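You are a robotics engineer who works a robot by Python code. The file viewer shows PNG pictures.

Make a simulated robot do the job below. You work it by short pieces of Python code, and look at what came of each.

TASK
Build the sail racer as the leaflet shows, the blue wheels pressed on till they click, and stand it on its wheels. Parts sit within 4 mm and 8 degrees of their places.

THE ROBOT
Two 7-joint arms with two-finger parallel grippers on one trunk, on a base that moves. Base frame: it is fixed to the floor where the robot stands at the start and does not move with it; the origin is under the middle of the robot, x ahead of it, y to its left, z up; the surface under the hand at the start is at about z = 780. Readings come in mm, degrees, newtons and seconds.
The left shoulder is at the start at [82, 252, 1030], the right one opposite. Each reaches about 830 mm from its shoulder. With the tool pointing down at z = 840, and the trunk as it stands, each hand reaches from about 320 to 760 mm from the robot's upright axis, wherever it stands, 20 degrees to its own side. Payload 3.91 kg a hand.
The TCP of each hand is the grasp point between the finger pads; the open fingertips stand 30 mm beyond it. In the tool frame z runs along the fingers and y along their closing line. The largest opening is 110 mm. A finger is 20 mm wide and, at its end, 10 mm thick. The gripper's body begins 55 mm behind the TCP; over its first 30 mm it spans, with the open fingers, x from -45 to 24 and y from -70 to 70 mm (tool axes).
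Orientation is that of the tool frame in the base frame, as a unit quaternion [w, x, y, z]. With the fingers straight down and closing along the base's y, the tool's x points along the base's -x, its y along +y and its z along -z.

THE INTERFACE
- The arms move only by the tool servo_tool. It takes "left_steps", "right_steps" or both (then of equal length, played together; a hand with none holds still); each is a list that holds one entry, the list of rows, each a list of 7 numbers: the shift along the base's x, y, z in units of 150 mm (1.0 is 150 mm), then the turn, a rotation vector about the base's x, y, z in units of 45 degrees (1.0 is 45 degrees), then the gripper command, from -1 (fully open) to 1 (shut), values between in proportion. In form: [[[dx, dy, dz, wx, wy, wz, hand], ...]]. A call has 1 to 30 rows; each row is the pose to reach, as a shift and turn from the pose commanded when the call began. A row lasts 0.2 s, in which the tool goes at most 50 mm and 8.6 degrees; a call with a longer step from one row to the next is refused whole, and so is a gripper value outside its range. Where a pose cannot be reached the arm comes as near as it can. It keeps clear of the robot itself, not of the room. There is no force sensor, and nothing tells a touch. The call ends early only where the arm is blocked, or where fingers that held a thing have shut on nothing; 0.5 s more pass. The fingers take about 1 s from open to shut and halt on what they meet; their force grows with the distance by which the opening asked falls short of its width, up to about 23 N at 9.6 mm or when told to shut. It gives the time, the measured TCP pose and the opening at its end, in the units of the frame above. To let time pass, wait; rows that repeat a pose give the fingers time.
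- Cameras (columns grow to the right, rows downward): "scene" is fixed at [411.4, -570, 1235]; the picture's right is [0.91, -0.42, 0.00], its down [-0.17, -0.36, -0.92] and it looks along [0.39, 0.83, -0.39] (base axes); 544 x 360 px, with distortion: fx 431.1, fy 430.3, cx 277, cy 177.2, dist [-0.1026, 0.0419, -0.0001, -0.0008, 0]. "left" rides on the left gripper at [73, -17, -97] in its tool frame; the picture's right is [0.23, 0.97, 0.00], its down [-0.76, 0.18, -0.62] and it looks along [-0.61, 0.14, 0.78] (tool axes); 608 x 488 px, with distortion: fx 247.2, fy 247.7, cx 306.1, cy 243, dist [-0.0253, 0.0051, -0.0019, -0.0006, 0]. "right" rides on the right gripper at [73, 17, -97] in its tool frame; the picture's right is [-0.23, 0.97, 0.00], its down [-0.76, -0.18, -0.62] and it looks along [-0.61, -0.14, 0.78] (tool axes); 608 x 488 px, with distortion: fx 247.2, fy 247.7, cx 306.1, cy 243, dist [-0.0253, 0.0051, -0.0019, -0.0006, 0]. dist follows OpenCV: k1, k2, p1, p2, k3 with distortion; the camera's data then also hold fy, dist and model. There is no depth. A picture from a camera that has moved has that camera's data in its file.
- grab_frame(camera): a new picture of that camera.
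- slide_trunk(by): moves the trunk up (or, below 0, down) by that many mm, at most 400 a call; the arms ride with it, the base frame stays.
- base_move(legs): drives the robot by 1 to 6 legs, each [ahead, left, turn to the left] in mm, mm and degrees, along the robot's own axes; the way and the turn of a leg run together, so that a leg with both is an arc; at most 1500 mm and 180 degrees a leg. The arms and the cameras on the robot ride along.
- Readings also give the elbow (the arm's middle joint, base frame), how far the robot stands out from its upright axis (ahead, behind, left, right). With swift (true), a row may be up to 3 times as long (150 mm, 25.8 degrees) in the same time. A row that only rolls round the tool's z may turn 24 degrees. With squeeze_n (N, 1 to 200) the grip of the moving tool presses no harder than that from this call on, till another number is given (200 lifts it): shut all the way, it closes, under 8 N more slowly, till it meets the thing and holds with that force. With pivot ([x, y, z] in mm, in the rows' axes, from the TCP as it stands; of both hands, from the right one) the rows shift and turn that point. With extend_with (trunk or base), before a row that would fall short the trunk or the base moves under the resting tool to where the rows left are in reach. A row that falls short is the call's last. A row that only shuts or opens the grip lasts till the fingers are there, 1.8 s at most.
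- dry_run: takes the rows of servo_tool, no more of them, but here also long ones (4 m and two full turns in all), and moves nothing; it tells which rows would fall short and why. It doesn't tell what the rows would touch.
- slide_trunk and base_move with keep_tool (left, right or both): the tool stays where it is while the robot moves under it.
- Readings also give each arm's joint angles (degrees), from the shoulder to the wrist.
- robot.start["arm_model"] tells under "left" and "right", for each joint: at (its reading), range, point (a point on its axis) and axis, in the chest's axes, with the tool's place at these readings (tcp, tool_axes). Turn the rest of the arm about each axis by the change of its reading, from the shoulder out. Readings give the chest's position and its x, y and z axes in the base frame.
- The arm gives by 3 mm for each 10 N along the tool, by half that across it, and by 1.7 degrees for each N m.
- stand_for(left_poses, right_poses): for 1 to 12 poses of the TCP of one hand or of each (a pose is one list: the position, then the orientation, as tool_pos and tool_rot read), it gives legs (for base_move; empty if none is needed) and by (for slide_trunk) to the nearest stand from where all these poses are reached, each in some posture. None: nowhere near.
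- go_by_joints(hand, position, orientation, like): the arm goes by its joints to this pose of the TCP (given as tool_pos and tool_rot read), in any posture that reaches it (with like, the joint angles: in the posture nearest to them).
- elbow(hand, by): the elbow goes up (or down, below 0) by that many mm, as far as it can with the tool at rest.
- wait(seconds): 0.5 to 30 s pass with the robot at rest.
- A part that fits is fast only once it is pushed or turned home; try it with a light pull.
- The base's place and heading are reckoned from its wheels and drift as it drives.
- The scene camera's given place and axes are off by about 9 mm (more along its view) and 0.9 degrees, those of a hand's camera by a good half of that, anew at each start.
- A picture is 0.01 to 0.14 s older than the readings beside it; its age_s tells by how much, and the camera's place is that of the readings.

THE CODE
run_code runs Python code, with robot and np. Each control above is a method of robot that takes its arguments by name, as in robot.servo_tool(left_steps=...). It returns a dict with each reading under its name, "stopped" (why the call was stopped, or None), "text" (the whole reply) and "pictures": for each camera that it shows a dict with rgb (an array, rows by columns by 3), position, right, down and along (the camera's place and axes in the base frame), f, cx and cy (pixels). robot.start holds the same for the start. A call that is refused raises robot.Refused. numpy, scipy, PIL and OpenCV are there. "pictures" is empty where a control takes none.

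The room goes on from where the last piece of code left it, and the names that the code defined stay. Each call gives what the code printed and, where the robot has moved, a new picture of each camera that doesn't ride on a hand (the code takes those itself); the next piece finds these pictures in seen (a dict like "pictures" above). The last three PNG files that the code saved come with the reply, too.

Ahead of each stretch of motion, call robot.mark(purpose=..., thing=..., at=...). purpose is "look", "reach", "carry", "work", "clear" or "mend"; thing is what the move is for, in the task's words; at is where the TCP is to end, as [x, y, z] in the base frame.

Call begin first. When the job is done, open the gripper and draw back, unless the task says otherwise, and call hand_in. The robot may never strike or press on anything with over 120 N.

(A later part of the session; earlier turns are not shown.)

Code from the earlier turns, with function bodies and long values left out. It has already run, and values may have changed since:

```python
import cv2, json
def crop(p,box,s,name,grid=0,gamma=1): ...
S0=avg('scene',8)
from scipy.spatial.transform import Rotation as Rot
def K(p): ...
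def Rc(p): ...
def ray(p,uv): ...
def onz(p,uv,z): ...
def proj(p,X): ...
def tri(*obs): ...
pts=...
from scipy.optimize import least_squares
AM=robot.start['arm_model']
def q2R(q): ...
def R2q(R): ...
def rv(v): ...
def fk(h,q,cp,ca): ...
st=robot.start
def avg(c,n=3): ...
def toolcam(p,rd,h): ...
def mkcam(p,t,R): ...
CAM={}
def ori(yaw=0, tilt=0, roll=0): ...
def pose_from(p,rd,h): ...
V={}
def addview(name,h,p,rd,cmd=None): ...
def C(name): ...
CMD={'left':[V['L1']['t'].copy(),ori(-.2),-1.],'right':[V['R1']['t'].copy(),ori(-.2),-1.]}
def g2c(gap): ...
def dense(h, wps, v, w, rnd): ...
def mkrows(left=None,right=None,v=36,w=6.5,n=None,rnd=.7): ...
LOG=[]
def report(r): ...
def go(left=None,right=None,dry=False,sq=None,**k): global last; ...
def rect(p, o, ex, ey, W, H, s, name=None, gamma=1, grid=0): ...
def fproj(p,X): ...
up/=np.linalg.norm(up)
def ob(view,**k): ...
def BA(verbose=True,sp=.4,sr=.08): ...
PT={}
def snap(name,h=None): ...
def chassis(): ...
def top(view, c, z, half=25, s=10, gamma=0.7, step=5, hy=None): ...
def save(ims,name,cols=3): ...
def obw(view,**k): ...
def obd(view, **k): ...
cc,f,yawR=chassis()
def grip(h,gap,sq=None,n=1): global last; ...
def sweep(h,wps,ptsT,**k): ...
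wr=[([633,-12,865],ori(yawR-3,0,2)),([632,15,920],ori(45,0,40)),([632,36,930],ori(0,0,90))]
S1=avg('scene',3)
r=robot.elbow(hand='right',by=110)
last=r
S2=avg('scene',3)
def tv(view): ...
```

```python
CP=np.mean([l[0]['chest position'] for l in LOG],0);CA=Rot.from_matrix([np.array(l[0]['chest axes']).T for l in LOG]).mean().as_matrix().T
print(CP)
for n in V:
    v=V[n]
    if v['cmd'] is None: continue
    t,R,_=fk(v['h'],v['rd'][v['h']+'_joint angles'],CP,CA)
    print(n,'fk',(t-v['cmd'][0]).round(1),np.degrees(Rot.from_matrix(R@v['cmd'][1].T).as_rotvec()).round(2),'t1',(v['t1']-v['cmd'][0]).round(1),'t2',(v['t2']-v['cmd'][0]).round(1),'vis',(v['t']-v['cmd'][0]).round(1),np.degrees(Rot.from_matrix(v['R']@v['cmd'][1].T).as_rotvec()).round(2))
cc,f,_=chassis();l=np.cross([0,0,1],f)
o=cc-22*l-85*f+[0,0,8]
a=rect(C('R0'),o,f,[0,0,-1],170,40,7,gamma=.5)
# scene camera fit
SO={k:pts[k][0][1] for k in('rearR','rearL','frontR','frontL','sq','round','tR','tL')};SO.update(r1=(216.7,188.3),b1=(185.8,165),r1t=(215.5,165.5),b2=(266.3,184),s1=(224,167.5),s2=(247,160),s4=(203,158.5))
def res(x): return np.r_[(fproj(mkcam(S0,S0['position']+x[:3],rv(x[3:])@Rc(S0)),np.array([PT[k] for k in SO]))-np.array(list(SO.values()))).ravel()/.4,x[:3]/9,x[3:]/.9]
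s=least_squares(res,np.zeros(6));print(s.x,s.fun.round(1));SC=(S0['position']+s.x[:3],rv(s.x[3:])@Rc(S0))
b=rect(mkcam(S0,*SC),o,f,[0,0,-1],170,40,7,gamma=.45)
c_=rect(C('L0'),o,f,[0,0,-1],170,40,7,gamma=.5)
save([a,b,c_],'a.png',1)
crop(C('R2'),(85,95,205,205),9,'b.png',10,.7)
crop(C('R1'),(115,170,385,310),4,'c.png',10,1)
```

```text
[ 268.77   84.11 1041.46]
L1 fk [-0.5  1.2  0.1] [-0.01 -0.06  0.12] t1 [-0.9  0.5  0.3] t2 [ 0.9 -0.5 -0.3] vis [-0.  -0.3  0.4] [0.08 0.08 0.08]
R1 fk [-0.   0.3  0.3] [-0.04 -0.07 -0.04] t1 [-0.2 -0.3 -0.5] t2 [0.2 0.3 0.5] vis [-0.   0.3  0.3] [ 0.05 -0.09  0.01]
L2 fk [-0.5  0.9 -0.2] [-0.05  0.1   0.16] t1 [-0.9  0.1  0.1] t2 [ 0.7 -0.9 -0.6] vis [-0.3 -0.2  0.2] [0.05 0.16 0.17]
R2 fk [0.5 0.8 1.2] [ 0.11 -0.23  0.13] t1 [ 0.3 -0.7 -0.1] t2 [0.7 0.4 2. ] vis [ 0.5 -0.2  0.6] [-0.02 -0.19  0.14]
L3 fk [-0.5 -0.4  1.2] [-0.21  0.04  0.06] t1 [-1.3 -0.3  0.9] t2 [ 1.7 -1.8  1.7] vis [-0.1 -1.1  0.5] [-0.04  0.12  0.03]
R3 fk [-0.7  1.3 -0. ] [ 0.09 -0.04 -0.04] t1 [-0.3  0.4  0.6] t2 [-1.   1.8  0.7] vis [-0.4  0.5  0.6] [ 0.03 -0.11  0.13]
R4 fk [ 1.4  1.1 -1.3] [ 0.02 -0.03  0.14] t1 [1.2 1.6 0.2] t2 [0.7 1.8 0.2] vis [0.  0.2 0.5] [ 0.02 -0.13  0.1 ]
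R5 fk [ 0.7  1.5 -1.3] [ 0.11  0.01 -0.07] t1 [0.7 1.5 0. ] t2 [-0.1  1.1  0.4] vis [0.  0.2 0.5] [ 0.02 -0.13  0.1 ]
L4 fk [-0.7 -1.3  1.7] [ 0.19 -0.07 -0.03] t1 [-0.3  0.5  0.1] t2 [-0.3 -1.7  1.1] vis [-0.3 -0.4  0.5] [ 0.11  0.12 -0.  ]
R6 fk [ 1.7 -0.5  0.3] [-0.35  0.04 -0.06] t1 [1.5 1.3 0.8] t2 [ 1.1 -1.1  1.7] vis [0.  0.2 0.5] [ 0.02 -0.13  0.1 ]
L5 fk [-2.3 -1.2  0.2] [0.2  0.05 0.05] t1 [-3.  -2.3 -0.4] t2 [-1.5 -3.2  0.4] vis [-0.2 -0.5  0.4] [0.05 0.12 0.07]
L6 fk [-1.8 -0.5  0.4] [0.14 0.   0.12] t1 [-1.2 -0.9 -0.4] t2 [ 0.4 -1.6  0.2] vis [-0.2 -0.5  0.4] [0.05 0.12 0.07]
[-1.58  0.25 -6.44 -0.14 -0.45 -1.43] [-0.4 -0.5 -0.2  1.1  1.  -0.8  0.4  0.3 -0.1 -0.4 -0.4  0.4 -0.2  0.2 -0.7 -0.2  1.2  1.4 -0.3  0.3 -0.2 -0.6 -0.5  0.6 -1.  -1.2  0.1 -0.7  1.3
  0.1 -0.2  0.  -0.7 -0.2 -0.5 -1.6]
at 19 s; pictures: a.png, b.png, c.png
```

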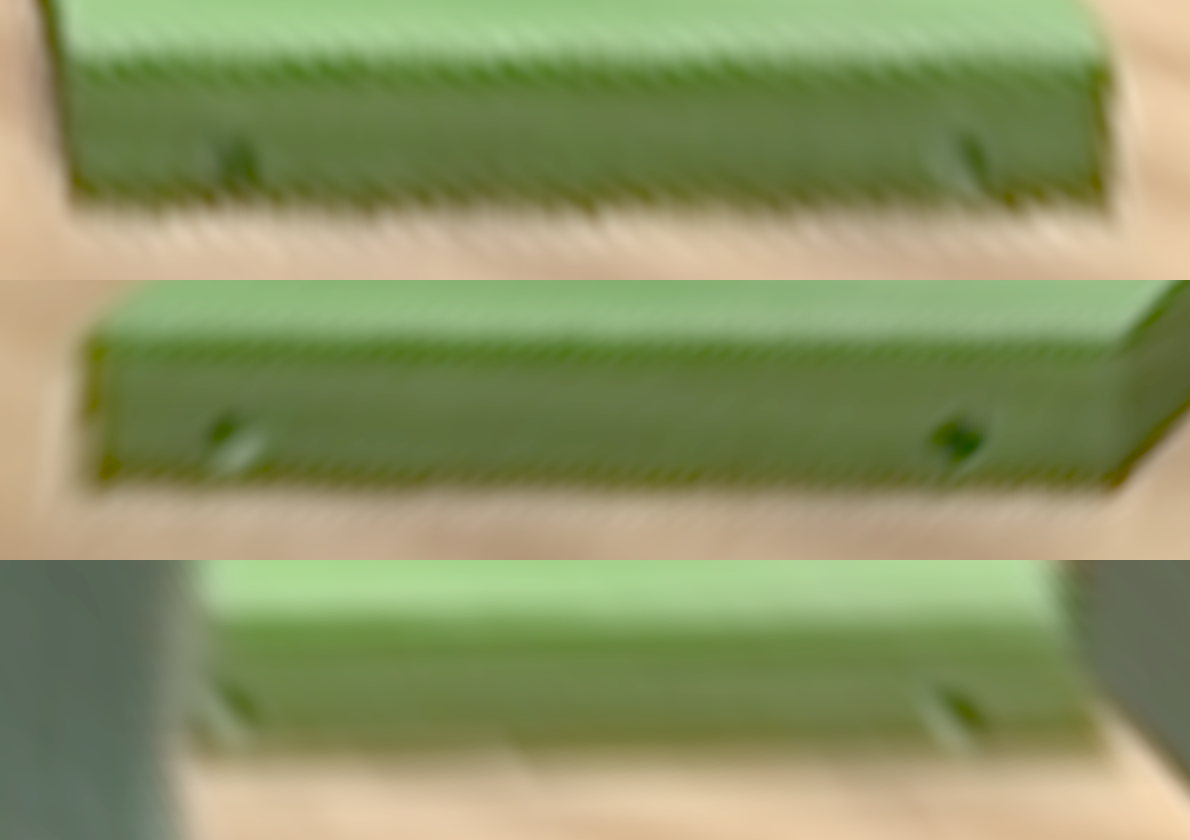

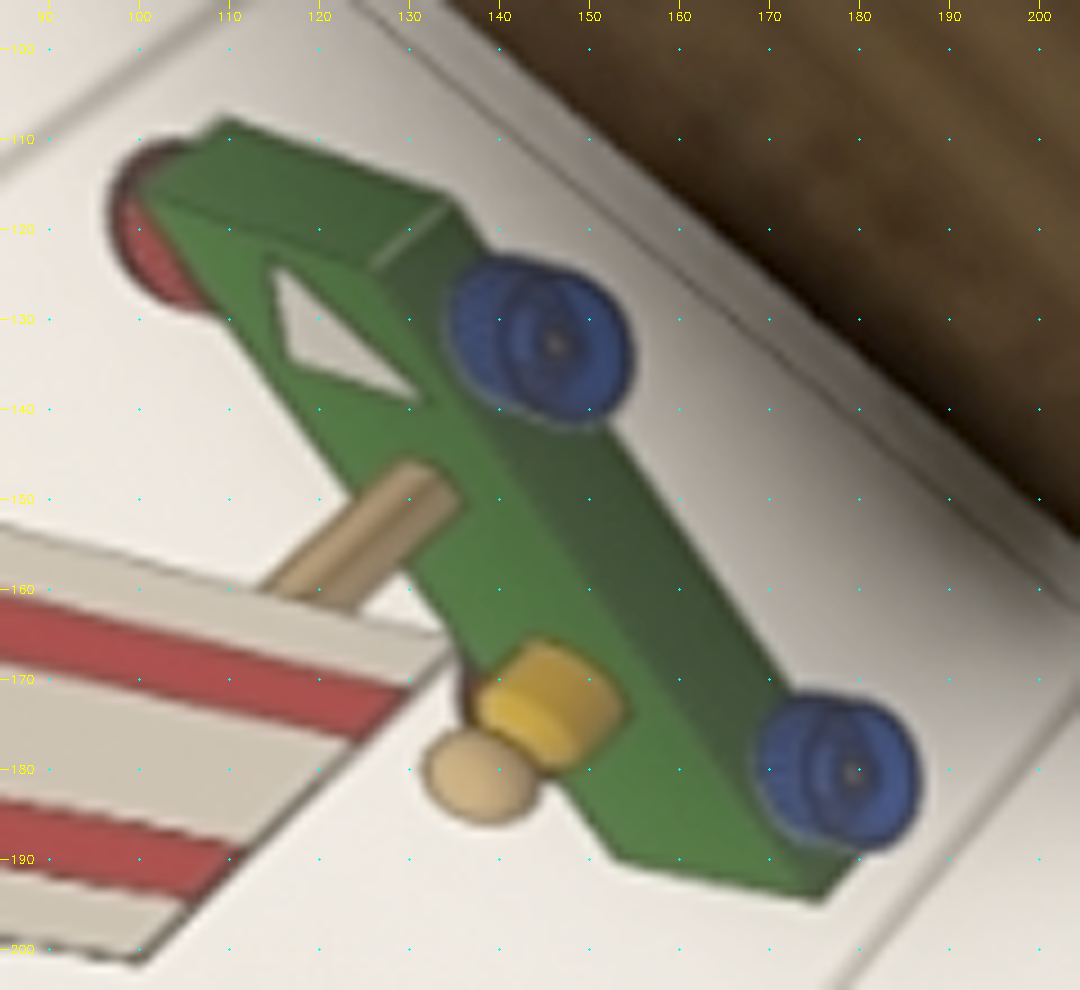

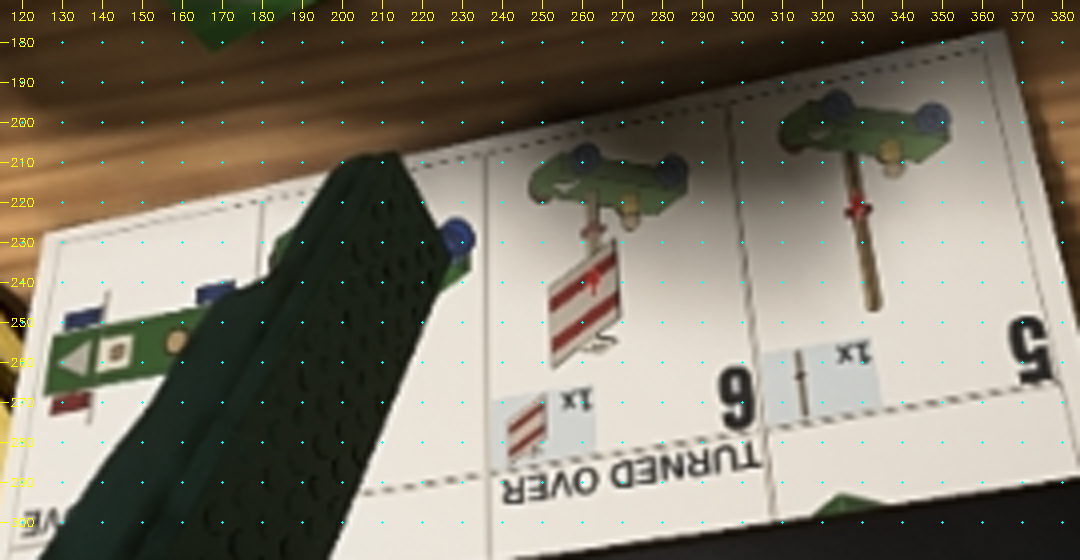

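```python
nrm=np.cross([0,1,0],up)
def onplane(p,uv,o,n):
    a,d=ray(p,uv);return a+d*((o-a)@n)/(d@n)
q_=[onplane(C('R2'),uv,np.array([748,190,778.]),nrm) for uv in[(146.2,132.7),(179.3,180.4),(125.7,124.4),(175.9,195)]]
print(150*np.linalg.norm(q_[0]-q_[1])/np.linalg.norm(q_[2]-q_[3]))
wl=[([705,345,885],None),([558,170,880],ori(-90)),([558,170,843.5],None,None,14)]
go(left=wl,dry=True,w=8)
robot.mark(purpose='carry',thing='axle with red wheel',at=[558,170,843.5])
go(left=wl,w=8)
crop(snap('L7'),(0,0,608,340),2,'left.png',50,.7);crop(snap('R7'),(0,0,608,340),2,'right.png',50,.7)
```

```text
104.12540160905519
17 rows left hand would fall short: row 13, 14, 15, 16, 17 (row 13: joint 2 at its end (1 is at the shoulder); short by 8.0 mm and 3.0 degrees; another posture of the arm reaches the last pose; with extend_with the robot looks for a place from which the rows are in reach)
left cmd [558.  170.  843.5] d [ 9.1 13.7 35.2] dR [-0.2 -0.   6.5] gap 5.5 q [-47.0, 146.6, 89.4, 130.8, 98.3, -88.2, 13.9] elb [579.1, 492.1, 1073.6]
right cmd [632.  36. 930.] d [ 1.1 -0.4 -0.4] dR [-0.3  0.2  0.2] gap 43.8 q [96.3, 54.2, -75.5, 122.3, 158.8, -24.5, 3.6] elb [478.8, -421.5, 934.5]
chest [268.4, 83.8, 1039.8] stopped None
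at 22 s; pictures: scene, left.png, right.png
```

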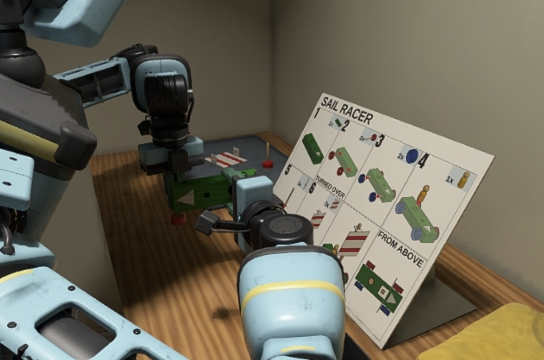

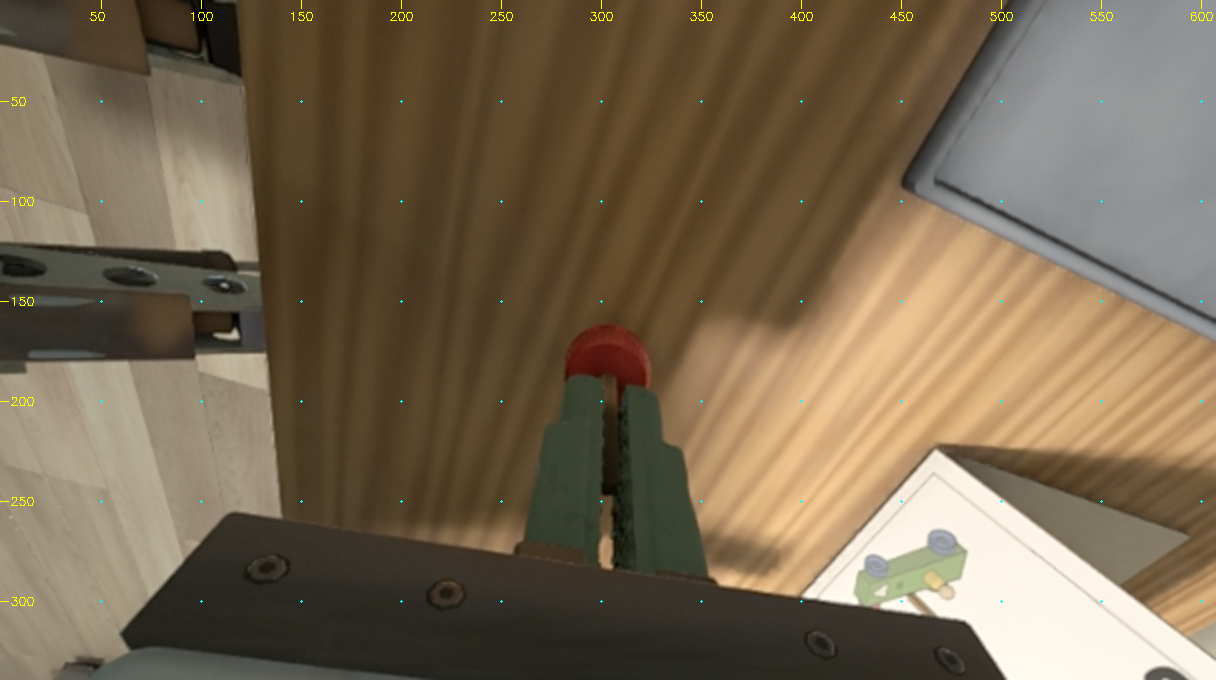

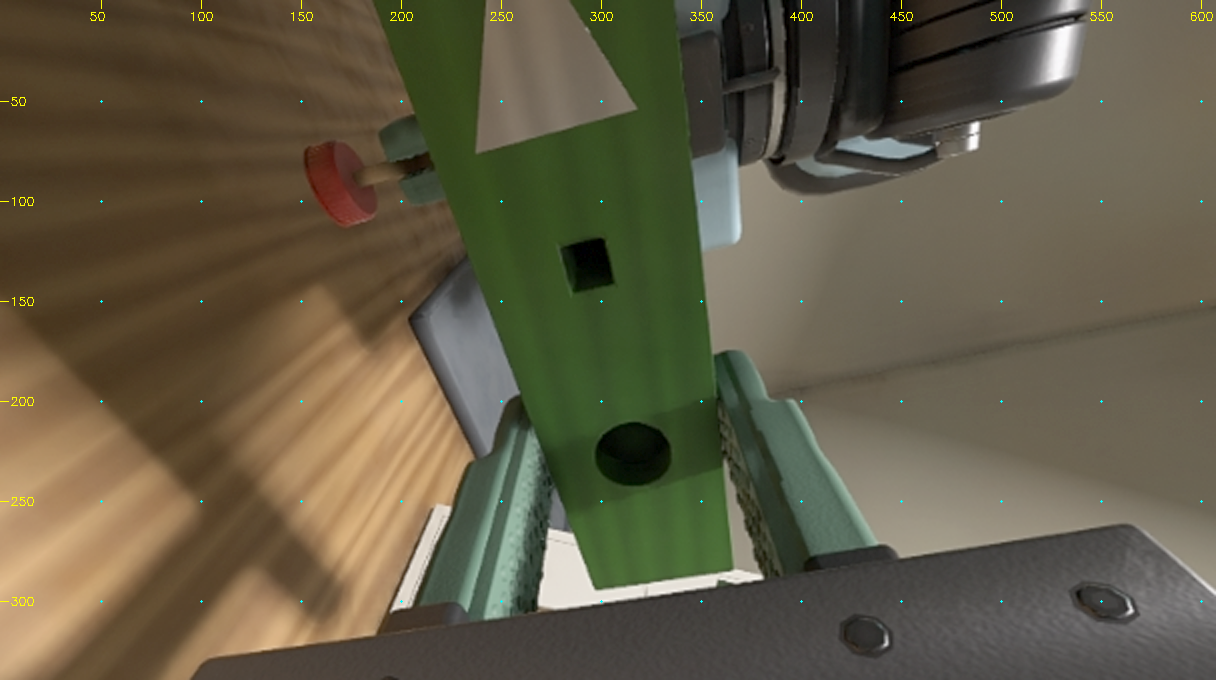

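```python
print(last['text']); print([k for k in last])
v=V['L7'];t,R,_=fk('left',v['rd']['left_joint angles'],CP,CA)
print(t,v['t1'],v['t2'],[np.degrees(Rot.from_matrix(R_@ori(-83.5).T).as_rotvec()) for R_ in(R,v['Rm'])])
sv=[x.copy() if hasattr(x,'copy') else x for x in CMD['left']]
CMD['left']=[np.array([705.1,345,846]),ori(0),1.]
a,_=mkrows(left=wl,w=8)
for r_ in a['left_steps'][0][10:15]: print(CMD['left'][0]+150*np.array(r_[:3]),45*np.array(r_[3:6]))
CMD['left']=sv
```

```text
time_s: 22.1
left_tool_pos: [567.1, 183.7, 878.7]
left_tool_rot: [0.001, 0.666, 0.746, -0.001]
left_finger_gap: 5.5
left_joint angles: [-47.0, 146.6, 89.4, 130.8, 98.3, -88.2, 13.9]
left_elbow: [579.1, 492.1, 1073.6]
left hand out of reach, approached as far as the arm can: row 13 (row 13: joint 2 at its end (1 is at the shoulder); short by 7.0 mm and 3.0 degrees)
right_tool_pos: [633.1, 35.6, 929.6]
right_tool_rot: [-0.002, 0.0, 0.709, 0.705]
right_finger_gap: 43.8
right_joint angles: [96.3, 54.2, -75.5, 122.3, 158.8, -24.5, 3.6]
right_elbow: [478.8, -421.5, 934.5]
left joints allow a turn about the tool's z of: [180.0, -150.0]
trunk travel left (down, up): [-290.0, 224.0]
robot x, y, heading: [202.1, 83.2, -0.3]
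stands out: [476.0, 317.0, 471.0, 574.0]
chest position: [268.4, 83.8, 1039.8]
chest axes: [[0.8273, -0.0029, -0.5618], [0.0035, 1.0, 0.0], [0.5618, -0.002, 0.8273]]
['stopped', 'text', 'time_s', 'left_tool_pos', 'left_tool_rot', 'left_finger_gap', 'left_joint angles', 'left_elbow', 'left hand out of reach, approached as far as the arm can', 'right_tool_pos', 'right_tool_rot', 'right_finger_gap', 'right_joint angles', 'right_elbow', "left joints allow a turn about the tool's z of", 'trunk travel left (down, up)', 'robot x, y, heading', 'stands out', 'chest position', 'chest axes', 'pictures']
[567.59 183.88 881.29] [567.1 183.7 878.7] [569.7  183.2  879.53] [array([-0.24, -0.1 , -0.05]), array([-0.16, -0.06, -0.04])]
[589.01 206.91 881.05] [  0.     0.   -71.02]
[575.99 191.42 880.61] [  0.     0.   -78.98]
[564.36 177.57 878.74] [  0.     0.   -86.11]
[558.58 170.69 870.79] [  0.     0.   -89.65]
[558.   170.   857.44] [  0.   0. -90.]
at 22 s; pictures: none, as the robot has not moved
```

```python
CMD['left']=[np.array([568.1,183.6,879.6]),ori(-83.5),1.];V['L7']['cmd']=(CMD['left'][0].copy(),CMD['left'][1].copy())
def go(left=None,right=None,dry=False,sq=None,force=False,**k):
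    global last
    a,end=mkrows(left,right,**k)
    t=robot.dry_run(**a)['text']
    if dry: print(len(list(a.values())[0][0]),'rows',t);return
    if 'every row is in reach' not in t and not force: raise RuntimeError('not moved: '+t)
    if sq: a['squeeze_n']=sq
    r=robot.servo_tool(**a);last=r
    CMD.update(end)
    LOG.append(({k_:v_ for k_,v_ in r.items() if k_!='pictures'},{h:(CMD[h][0].copy(),CMD[h][1].copy()) for h in CMD}))
    report(r)
    odd=[k_ for k_ in r if k_ not in st and 'allow a turn' not in k_]
    if r['stopped'] or odd: print(r['text']);raise RuntimeError('stopped/odd')
    return r
def meas(name):
    v=V[name];t,R,_=fk(v['h'],v['rd'][v['h']+'_joint angles'],CP,CA)
    v['tm']=(v['t1']+v['t2']+t)/3;v['Rm']=Rot.from_matrix([v['Rm'],v['Rm'],R]).mean().as_matrix()
for n in V:
    if V[n]['cmd'] is not None: meas(n)
for n in('L5','L6','L7','R4','R5','R6','R7'): V[n]['t'],V[n]['R']=V[n]['tm'],V[n]['Rm']
def snap(name,h=None):
    h=h or ('left' if name[0]=='L' else 'right')
    addview(name,h,avg(h,3),last,(CMD[h][0].copy(),CMD[h][1].copy()));meas(name);v=V[name]
    v['t'],v['R']=v['tm'],v['Rm']
    print(name,'meas-cmd',(v['t']-CMD[h][0]).round(1),np.degrees(Rot.from_matrix(v['R']@CMD[h][1].T).as_rotvec()).round(2))
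    return C(name)
robot.mark(purpose='carry',thing='axle with red wheel',at=[560,205,844])
go(left=[([560,205,864],ori(-88)),([560,205,843.8],None,None,10)],v=25)
snap('L8');snap('R8')
def cz(n,box,s,g=.7): return (255*(cv2.resize(V[n]['raw']['rgb'][box[1]:box[3],box[0]:box[2]],None,fx=s,fy=s,interpolation=cv2.INTER_CUBIC)/255.)**g).astype(np.uint8)
save([cz(n,(260,150,350,260),5) for n in('L6','L7','L8')],'a.png');crop(C('R8'),(90,40,250,160),6,'b.png',10,.6)
```

```text
left cmd [560.  205.  843.8] d [-1.7 -0.8  0.3] dR [-0.2 -0.   0.3] gap 5.6 q [-48.4, 142.8, 82.9, 134.8, 92.4, -83.8, 9.7] elb [567.0, 512.3, 1064.7]
right cmd [632.  36. 930.] d [ 1.2 -0.5 -0.5] dR [-0.3  0.   0.2] gap 43.8 q [95.9, 54.1, -75.5, 122.1, 158.8, -24.6, 3.2] elb [479.9, -420.7, 934.2]
chest [269.7, 83.6, 1042.0] stopped None
L8 meas-cmd [-0.7 -0.6 -0.4] [-0.18 -0.05  0.28]
R8 meas-cmd [ 0.8  0.1 -0.1] [-0.16  0.09  0.12]
at 24 s; pictures: scene, a.png, b.png
```

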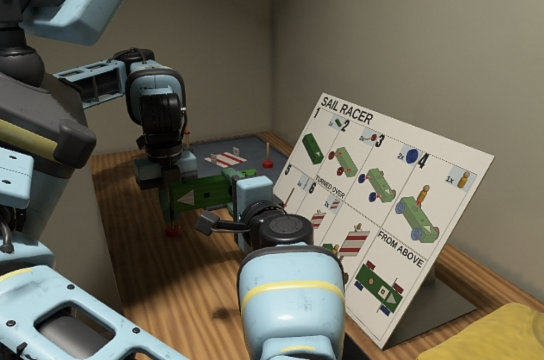

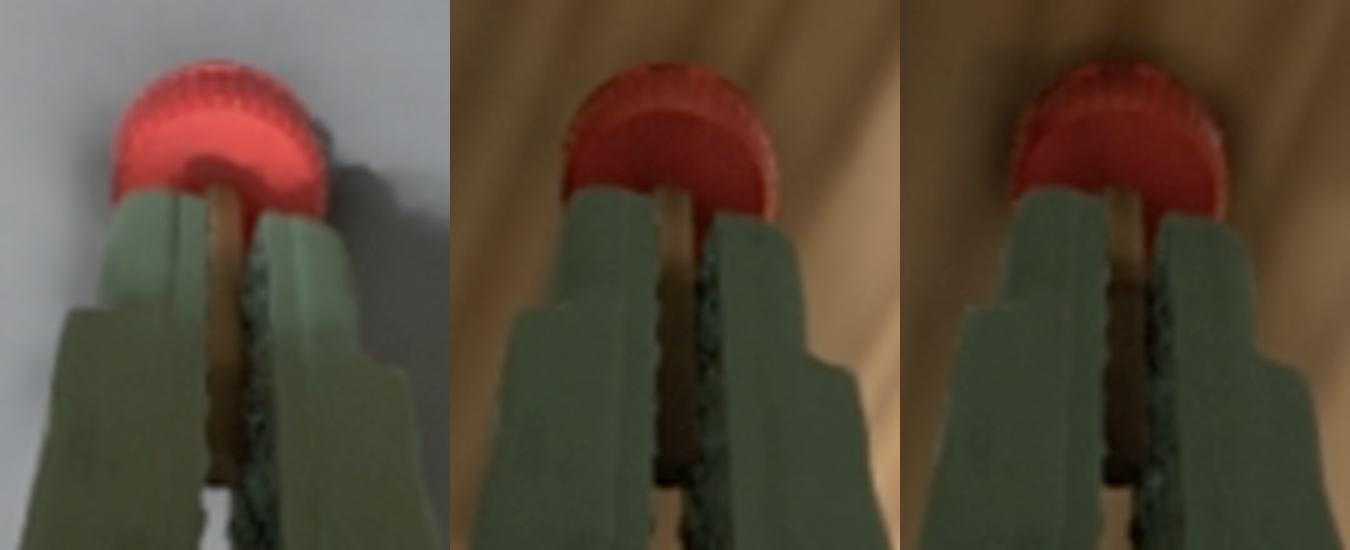

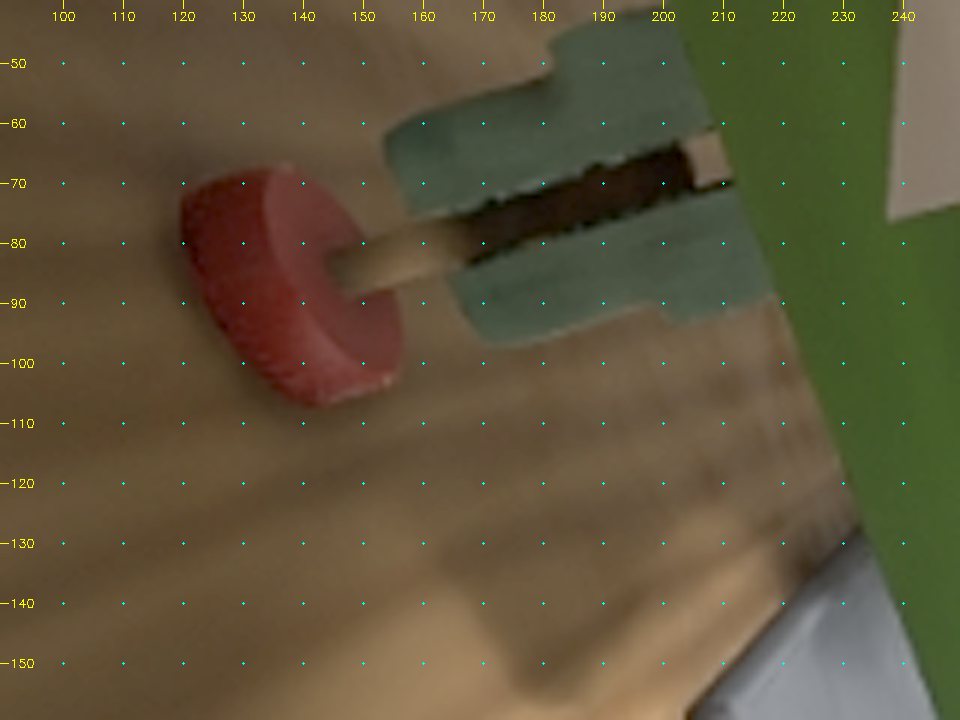

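```python
robot.mark(purpose='clear',thing='axle with red wheel',at=[560,205,844])
grip('left',26)
snap('L9');snap('R9')
save([cz(n,(260,150,350,260),5) for n in('L8','L9')]+[cz(n,(110,50,220,120),4) for n in('R8','R9')],'a.png',2)
def ik(h,p,R,q0,wq=None,lim=3):
    lo,hi=np.array(AM[h]['range']).T;q0=np.clip(np.array(q0,float),lo+lim+.01,hi-lim-.01);wq=np.ones(7)*.02 if wq is None else np.array(wq)
    def res(q):
        t,R_,_=fk(h,q,CP,CA);return np.r_[t-p,5*np.degrees(Rot.from_matrix(R_@R.T).as_rotvec()),wq*(q-q0)]
    s=least_squares(res,q0,bounds=(lo+lim,hi-lim));return s.x,np.linalg.norm(s.fun[:6])
qn=np.array(last['left_joint angles'])
def flip(q): q=np.array(q,float);q[0]+=180;q[1]=180-q[1];q[2]-=180;return q
for pa,ya,pb,yb in[([560,260,960],-80,[830,440,960],-60),([520,400,1000],-70,[600,450,1000],-60),([540,330,1000],-70,[700,400,1000],-60)]:
    qa,e=ik('left',np.array(pa),ori(ya),qn);qb,e2=ik('left',np.array(pb),ori(yb),[130,30,-85,100,100,-85,0]);print(qa.round(),e,qb.round(),e2)
    for s_ in np.linspace(0,1,7):
        t,R,Pj=fk('left',qa+(qb-qa)*s_,CP,CA);print('  ',t.round(),R[:,2].round(2),Pj[3].round())
```

```text
left cmd [560.  205.  843.8] d [-1.7 -0.8  0.3] dR [-0.1 -0.1  0.3] gap 25.6 q [-48.4, 142.8, 82.9, 134.9, 92.4, -83.8, 9.7] elb [567.0, 512.3, 1064.7]
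right cmd [632.  36. 930.] d [ 1.2 -0.5 -0.4] dR [-0.3  0.   0.2] gap 43.8 q [95.9, 54.1, -75.5, 122.1, 158.8, -24.6, 3.2] elb [479.9, -420.7, 934.2]
chest [269.7, 83.6, 1042.0] stopped None
L9 meas-cmd [-0.8 -0.6 -0.5] [-0.15 -0.07  0.24]
R9 meas-cmd [ 0.8  0.1 -0. ] [-0.16  0.09  0.12]
[-36. 132.  94. 134. 113. -94.   7.] 0.003120086453068247 [ 137.   43.  -90.   67.   95. -101.  -35.] 0.009327079269132657
   [560. 260. 960.] [ 0.  0. -1.] [ 515.  564. 1116.]
   [ 624.  400. 1000.] [ 0.09  0.09 -0.99] [ 412.  620. 1153.]
   [ 628.  535. 1001.] [ 0.12 -0.03 -0.99] [ 330.  658. 1109.]
   [637. 593. 940.] [ 0.13 -0.26 -0.96] [ 320.  668. 1025.]
   [694. 557. 880.] [ 0.06 -0.42 -0.91] [386. 649. 968.]
   [770. 479. 881.] [-0.04 -0.34 -0.94] [483. 603. 989.]
   [830. 440. 960.] [ 0.  0. -1.] [ 545.  540. 1087.]
[ -30.  103.   99.  137.  120. -108.   -4.] 0.00643444388891916 [ 141.   75.  -78.  121.  109. -111.  -10.] 0.005087130673364698
   [ 520.  400. 1000.] [ 0.  0. -1.] [ 380.  653. 1081.]
   [ 523.  439. 1006.] [ 0.01  0.02 -1.  ] [ 341.  661. 1087.]
   [ 526.  468. 1002.] [ 0.02 -0.03 -1.  ] [ 315.  667. 1068.]
   [536. 478. 990.] [ 0.02 -0.11 -0.99] [ 315.  669. 1041.]
   [556. 471. 982.] [ 0.01 -0.16 -0.99] [ 339.  666. 1024.]
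   [580. 456. 985.] [-0.   -0.12 -0.99] [ 373.  659. 1032.]
   [ 600.  450. 1000.] [ 0.  0. -1.] [ 397.  649. 1069.]
[ -30.  118.   97.  135.  120. -102.    7.] 0.004695950076923541 [ 140.   57.  -83.  102.  103. -108.  -12.] 0.0027810871377817415
   [ 540.  330. 1000.] [ 0.  0. -1.] [ 450.  615. 1113.]
   [ 560.  413. 1018.] [ 0.04  0.04 -1.  ] [ 372.  644. 1128.]
   [ 564.  480. 1012.] [ 0.06 -0.07 -1.  ] [ 319.  663. 1089.]
   [580. 502. 984.] [ 0.07 -0.24 -0.97] [ 319.  669. 1030.]
   [620. 476. 961.] [ 0.02 -0.33 -0.94] [370. 658. 996.]
   [665. 428. 966.] [-0.03 -0.26 -0.97] [ 439.  633. 1016.]
   [ 700.  400. 1000.] [ 0.  0. -1.] [ 485.  598. 1091.]
at 24 s; pictures: scene, a.png
```

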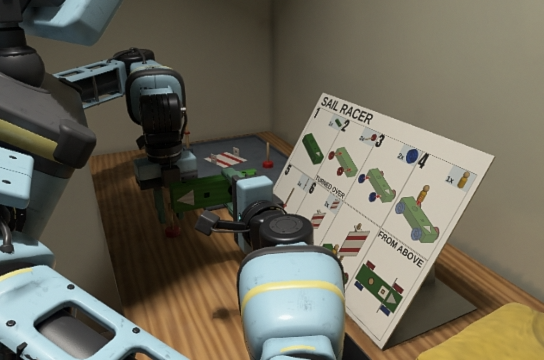

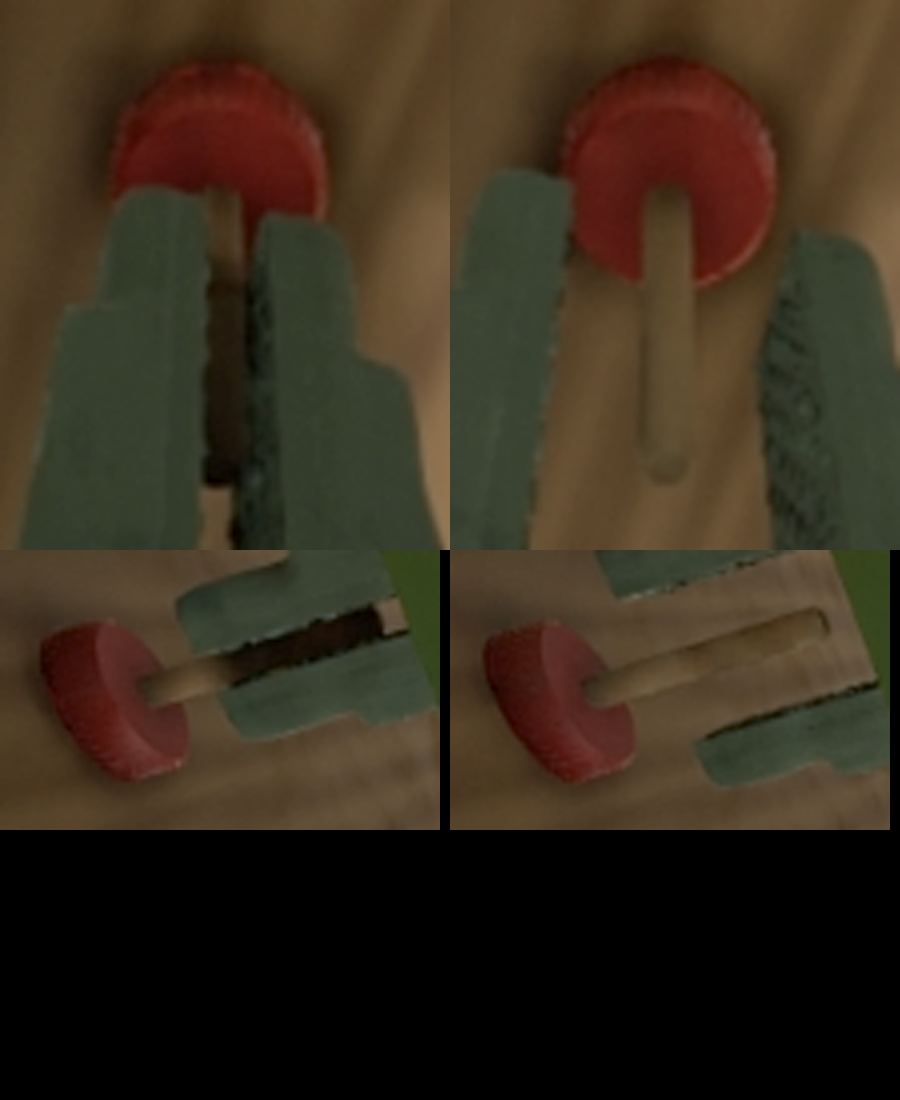

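```python
print('wall',onz(C('L1'),(565.5,88),779.5),onz(C('L0'),(515,206),779.5),onz(C('L2'),(550,190),779.5),onz(C('L2'),(480,295),779.5))
robot.mark(purpose='reach',thing='second axle with red wheel',at=[884,449,846])
go(left=[([560,206,895],None),([540,330,1000],ori(-70))])
snap('L10');snap('R10')
crop(C('L10'),(0,0,608,340),2,'left.png',50,.7)
qa=np.array(last['left_joint angles']);qb,e2=ik('left',np.array([700,400,1000]),ori(-60),[145,57,-83,102,103,-108,-12]);print(qb,e2)
for s_ in np.linspace(0,1,7):
    t,R,Pj=fk('left',qa+(qb-qa)*s_,CP,CA);print('  ',t.round(),R[:,2].round(2),Pj[3].round())
```

```text
wall [435.84 773.51 779.5 ] [430.08 768.69 779.5 ] [700.4  765.35 779.5 ] [958.3  779.13 779.5 ]
left cmd [ 540.  330. 1000.] d [-1.1 -1.3  1. ] dR [-0.5 -0.2  0.2] gap 25.6 q [-28.9, 117.9, 96.4, 135.2, 120.7, -101.1, 7.4] elb [449.5, 614.3, 1115.5]
right cmd [632.  36. 930.] d [ 1.2 -0.6 -0.5] dR [-0.3  0.   0.2] gap 43.8 q [96.1, 54.2, -75.5, 122.2, 158.8, -24.6, 3.4] elb [480.3, -422.0, 931.4]
chest [269.0, 83.2, 1040.2] stopped None
L10 meas-cmd [ 0.1 -1.6  1.7] [-0.39 -0.26  0.18]
R10 meas-cmd [ 0.7 -0.1  0.4] [-0.16  0.08  0.12]
[ 141.42   56.96  -84.97  102.43  103.89 -106.85  -11.86] 0.00023061838228290087
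   [ 540.  329. 1002.] [ 0.   -0.01 -1.  ] [ 448.  616. 1116.]
   [ 560.  412. 1020.] [ 0.05  0.02 -1.  ] [ 370.  644. 1128.]
   [ 564.  478. 1013.] [ 0.07 -0.09 -0.99] [ 318.  663. 1089.]
   [581. 500. 984.] [ 0.07 -0.25 -0.97] [ 320.  669. 1030.]
   [621. 474. 962.] [ 0.03 -0.34 -0.94] [371. 658. 997.]
   [665. 426. 967.] [-0.03 -0.26 -0.96] [ 440.  633. 1018.]
   [ 700.  400. 1000.] [ 0.  0. -1.] [ 484.  598. 1094.]
at 26 s; pictures: scene, left.png
```

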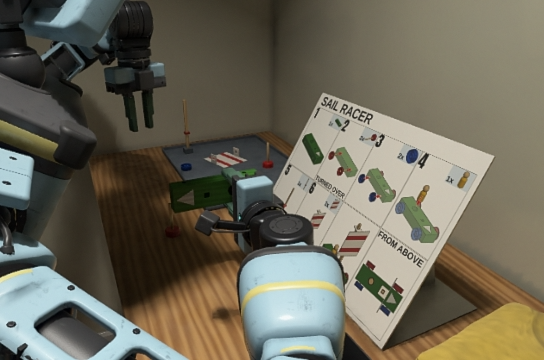

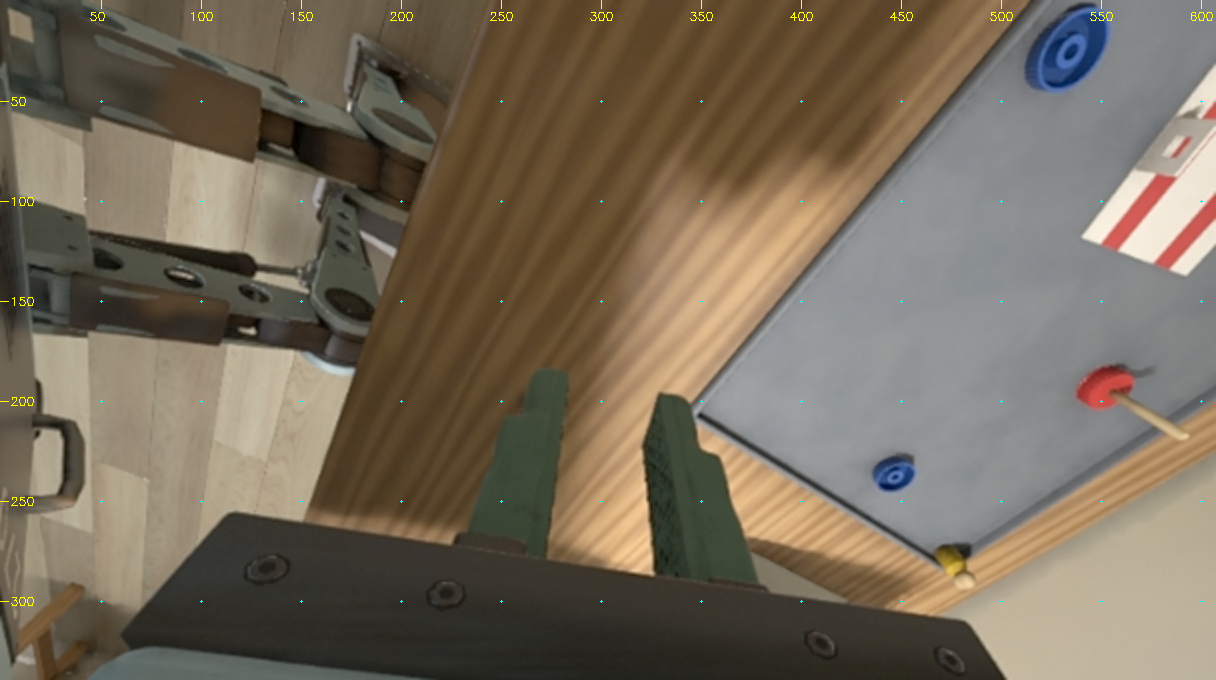

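```python
robot.mark(purpose='reach',thing='second axle with red wheel',at=[884,449,846])
r=robot.go_by_joints(hand='left',position=[700,400,1000],orientation=R2q(ori(-60)),like=[float(x) for x in qb]);last=r
CMD['left']=[np.array([700,400,1000.]),ori(-60),CMD['left'][2]];report(r);print([k for k in r if k not in st])
crop(snap('L11'),(0,0,608,340),2,'left.png',50,.7)
PT['r2t']=PT['r2']*[1,1,0]+[0,0,853.8];PT['r2'][2]=793
save([top(n,PT[k],PT[k][2],20) for n,k in[('L10','b1'),('L10','b2'),('L10','s1'),('L10','s2'),('L10','r2'),('L10','r2t'),('L11','b2'),('L11','r2'),('L11','r2t'),('L11','s2')]],'b.png',4)
```

```text
left cmd [ 700.  400. 1000.] d [-0.5  0.4 -0.5] dR [-0.3  0.   0.3] gap 25.6 q [145.1, 57.2, -89.7, 102.3, 105.4, -104.6, -12.4] elb [477.1, 596.8, 1104.1]
right cmd [632.  36. 930.] d [ 1.2 -0.5 -0.4] dR [-0.3  0.   0.2] gap 43.8 q [95.8, 54.1, -75.2, 122.2, 158.3, -24.6, 3.8] elb [478.9, -421.0, 937.7]
chest [268.9, 83.3, 1040.5] stopped None
[]
L11 meas-cmd [ 0.5 -0.   0.3] [-0.29 -0.05  0.2 ]
at 33 s; pictures: scene, left.png, b.png
```

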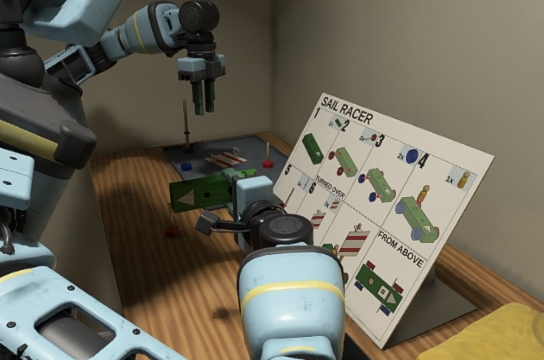

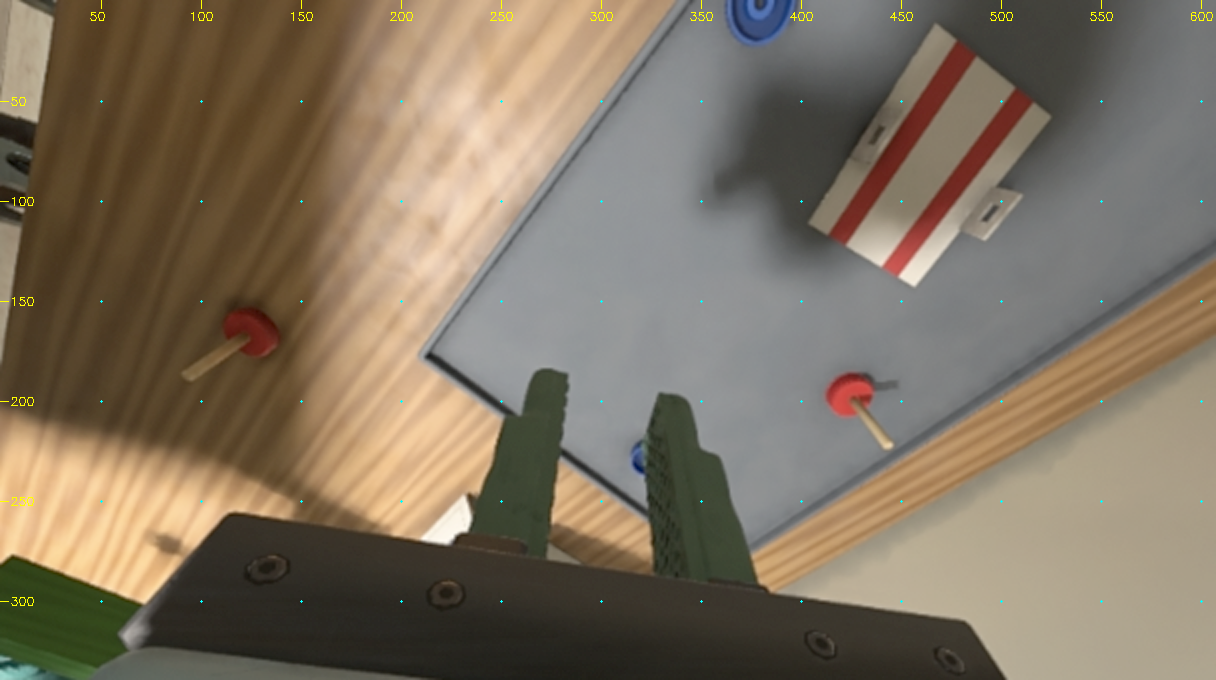

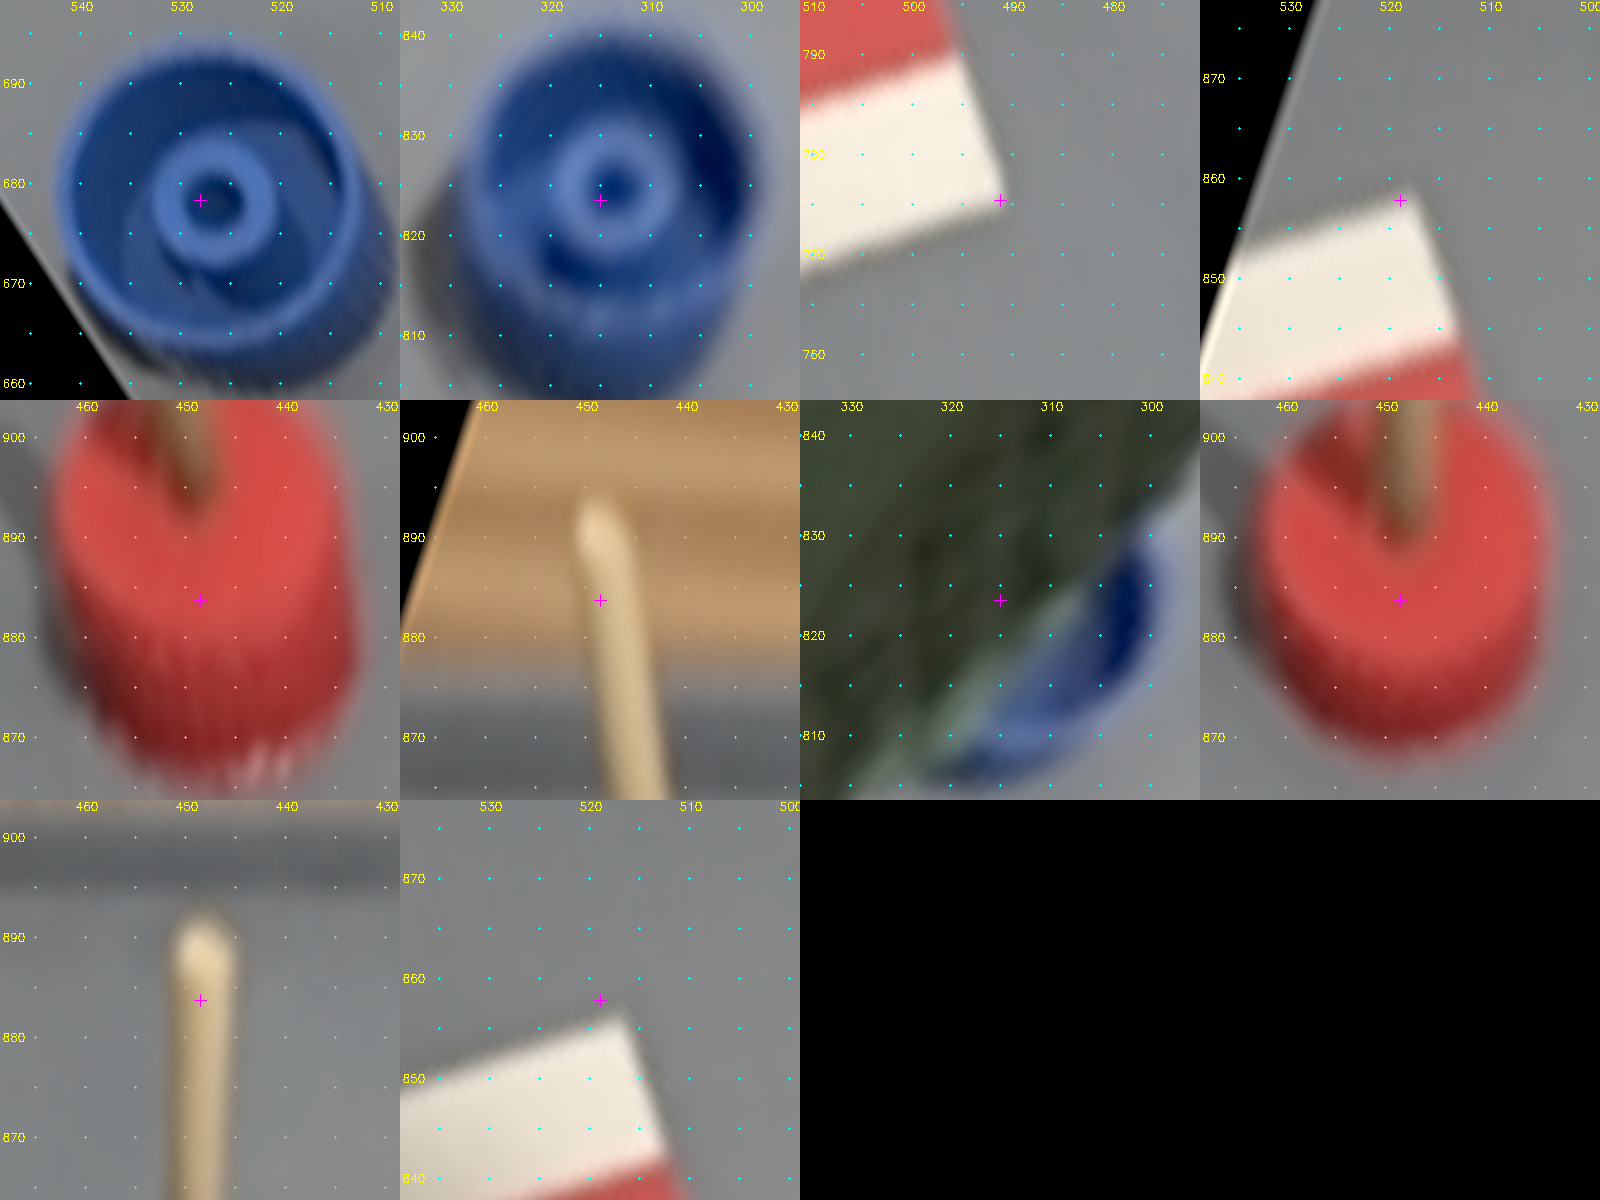

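```python
obd('L10',b1=(14,2),b2=(12,-11),s1=(8,4),s2=(11,-12),r2=(-4,-118),r2t=(-2,-84))
obd('L11',r2=(2,-92),r2t=(3,-64),s2=(22,12))
PT['a1']=np.array([559.5,204.5,791.5]);PT['a1t']=np.array([559.5,204.5,851.5])
PT['s3']=PT['s2']+PT['s4']-PT['s1']
robot.mark(purpose='reach',thing='second axle with red wheel',at=[891,448,846])
go(left=[([880,446,925],ori(-65)),([891,448,893],None)])
crop(snap('L12'),(0,0,608,340),2,'left.png',50,.7)
PT['r2'][:2]=PT['r2t'][:2]=[891,448];PT['r2'][2]=793.5
save([top(n,PT[k],PT[k][2],20) for n,k in[('L9','a1'),('L9','a1t'),('L11','a1'),('L11','a1t'),('R9','a1'),('R9','a1t'),('L11','s1'),('L11','s4'),('L12','r2'),('L12','r2t'),('L12','s2'),('L12','b2')]],'b.png',4)
```

```text
left cmd [891. 448. 893.] d [-0.5 -0.3 -0.1] dR [0.2 0.1 0.2] gap 25.6 q [130.8, 31.0, -95.0, 42.5, 94.9, -93.4, -53.3] elb [586.3, 484.1, 1063.4]
right cmd [632.  36. 930.] d [ 1.2 -0.5 -0.4] dR [-0.3  0.   0.2] gap 43.8 q [95.7, 54.1, -75.2, 122.1, 158.3, -24.7, 3.7] elb [478.1, -420.8, 932.1]
chest [269.0, 83.6, 1041.9] stopped None
L12 meas-cmd [ 0.4  0.1 -0.6] [0.21 0.17 0.06]
at 35 s; pictures: scene, left.png, b.png
```

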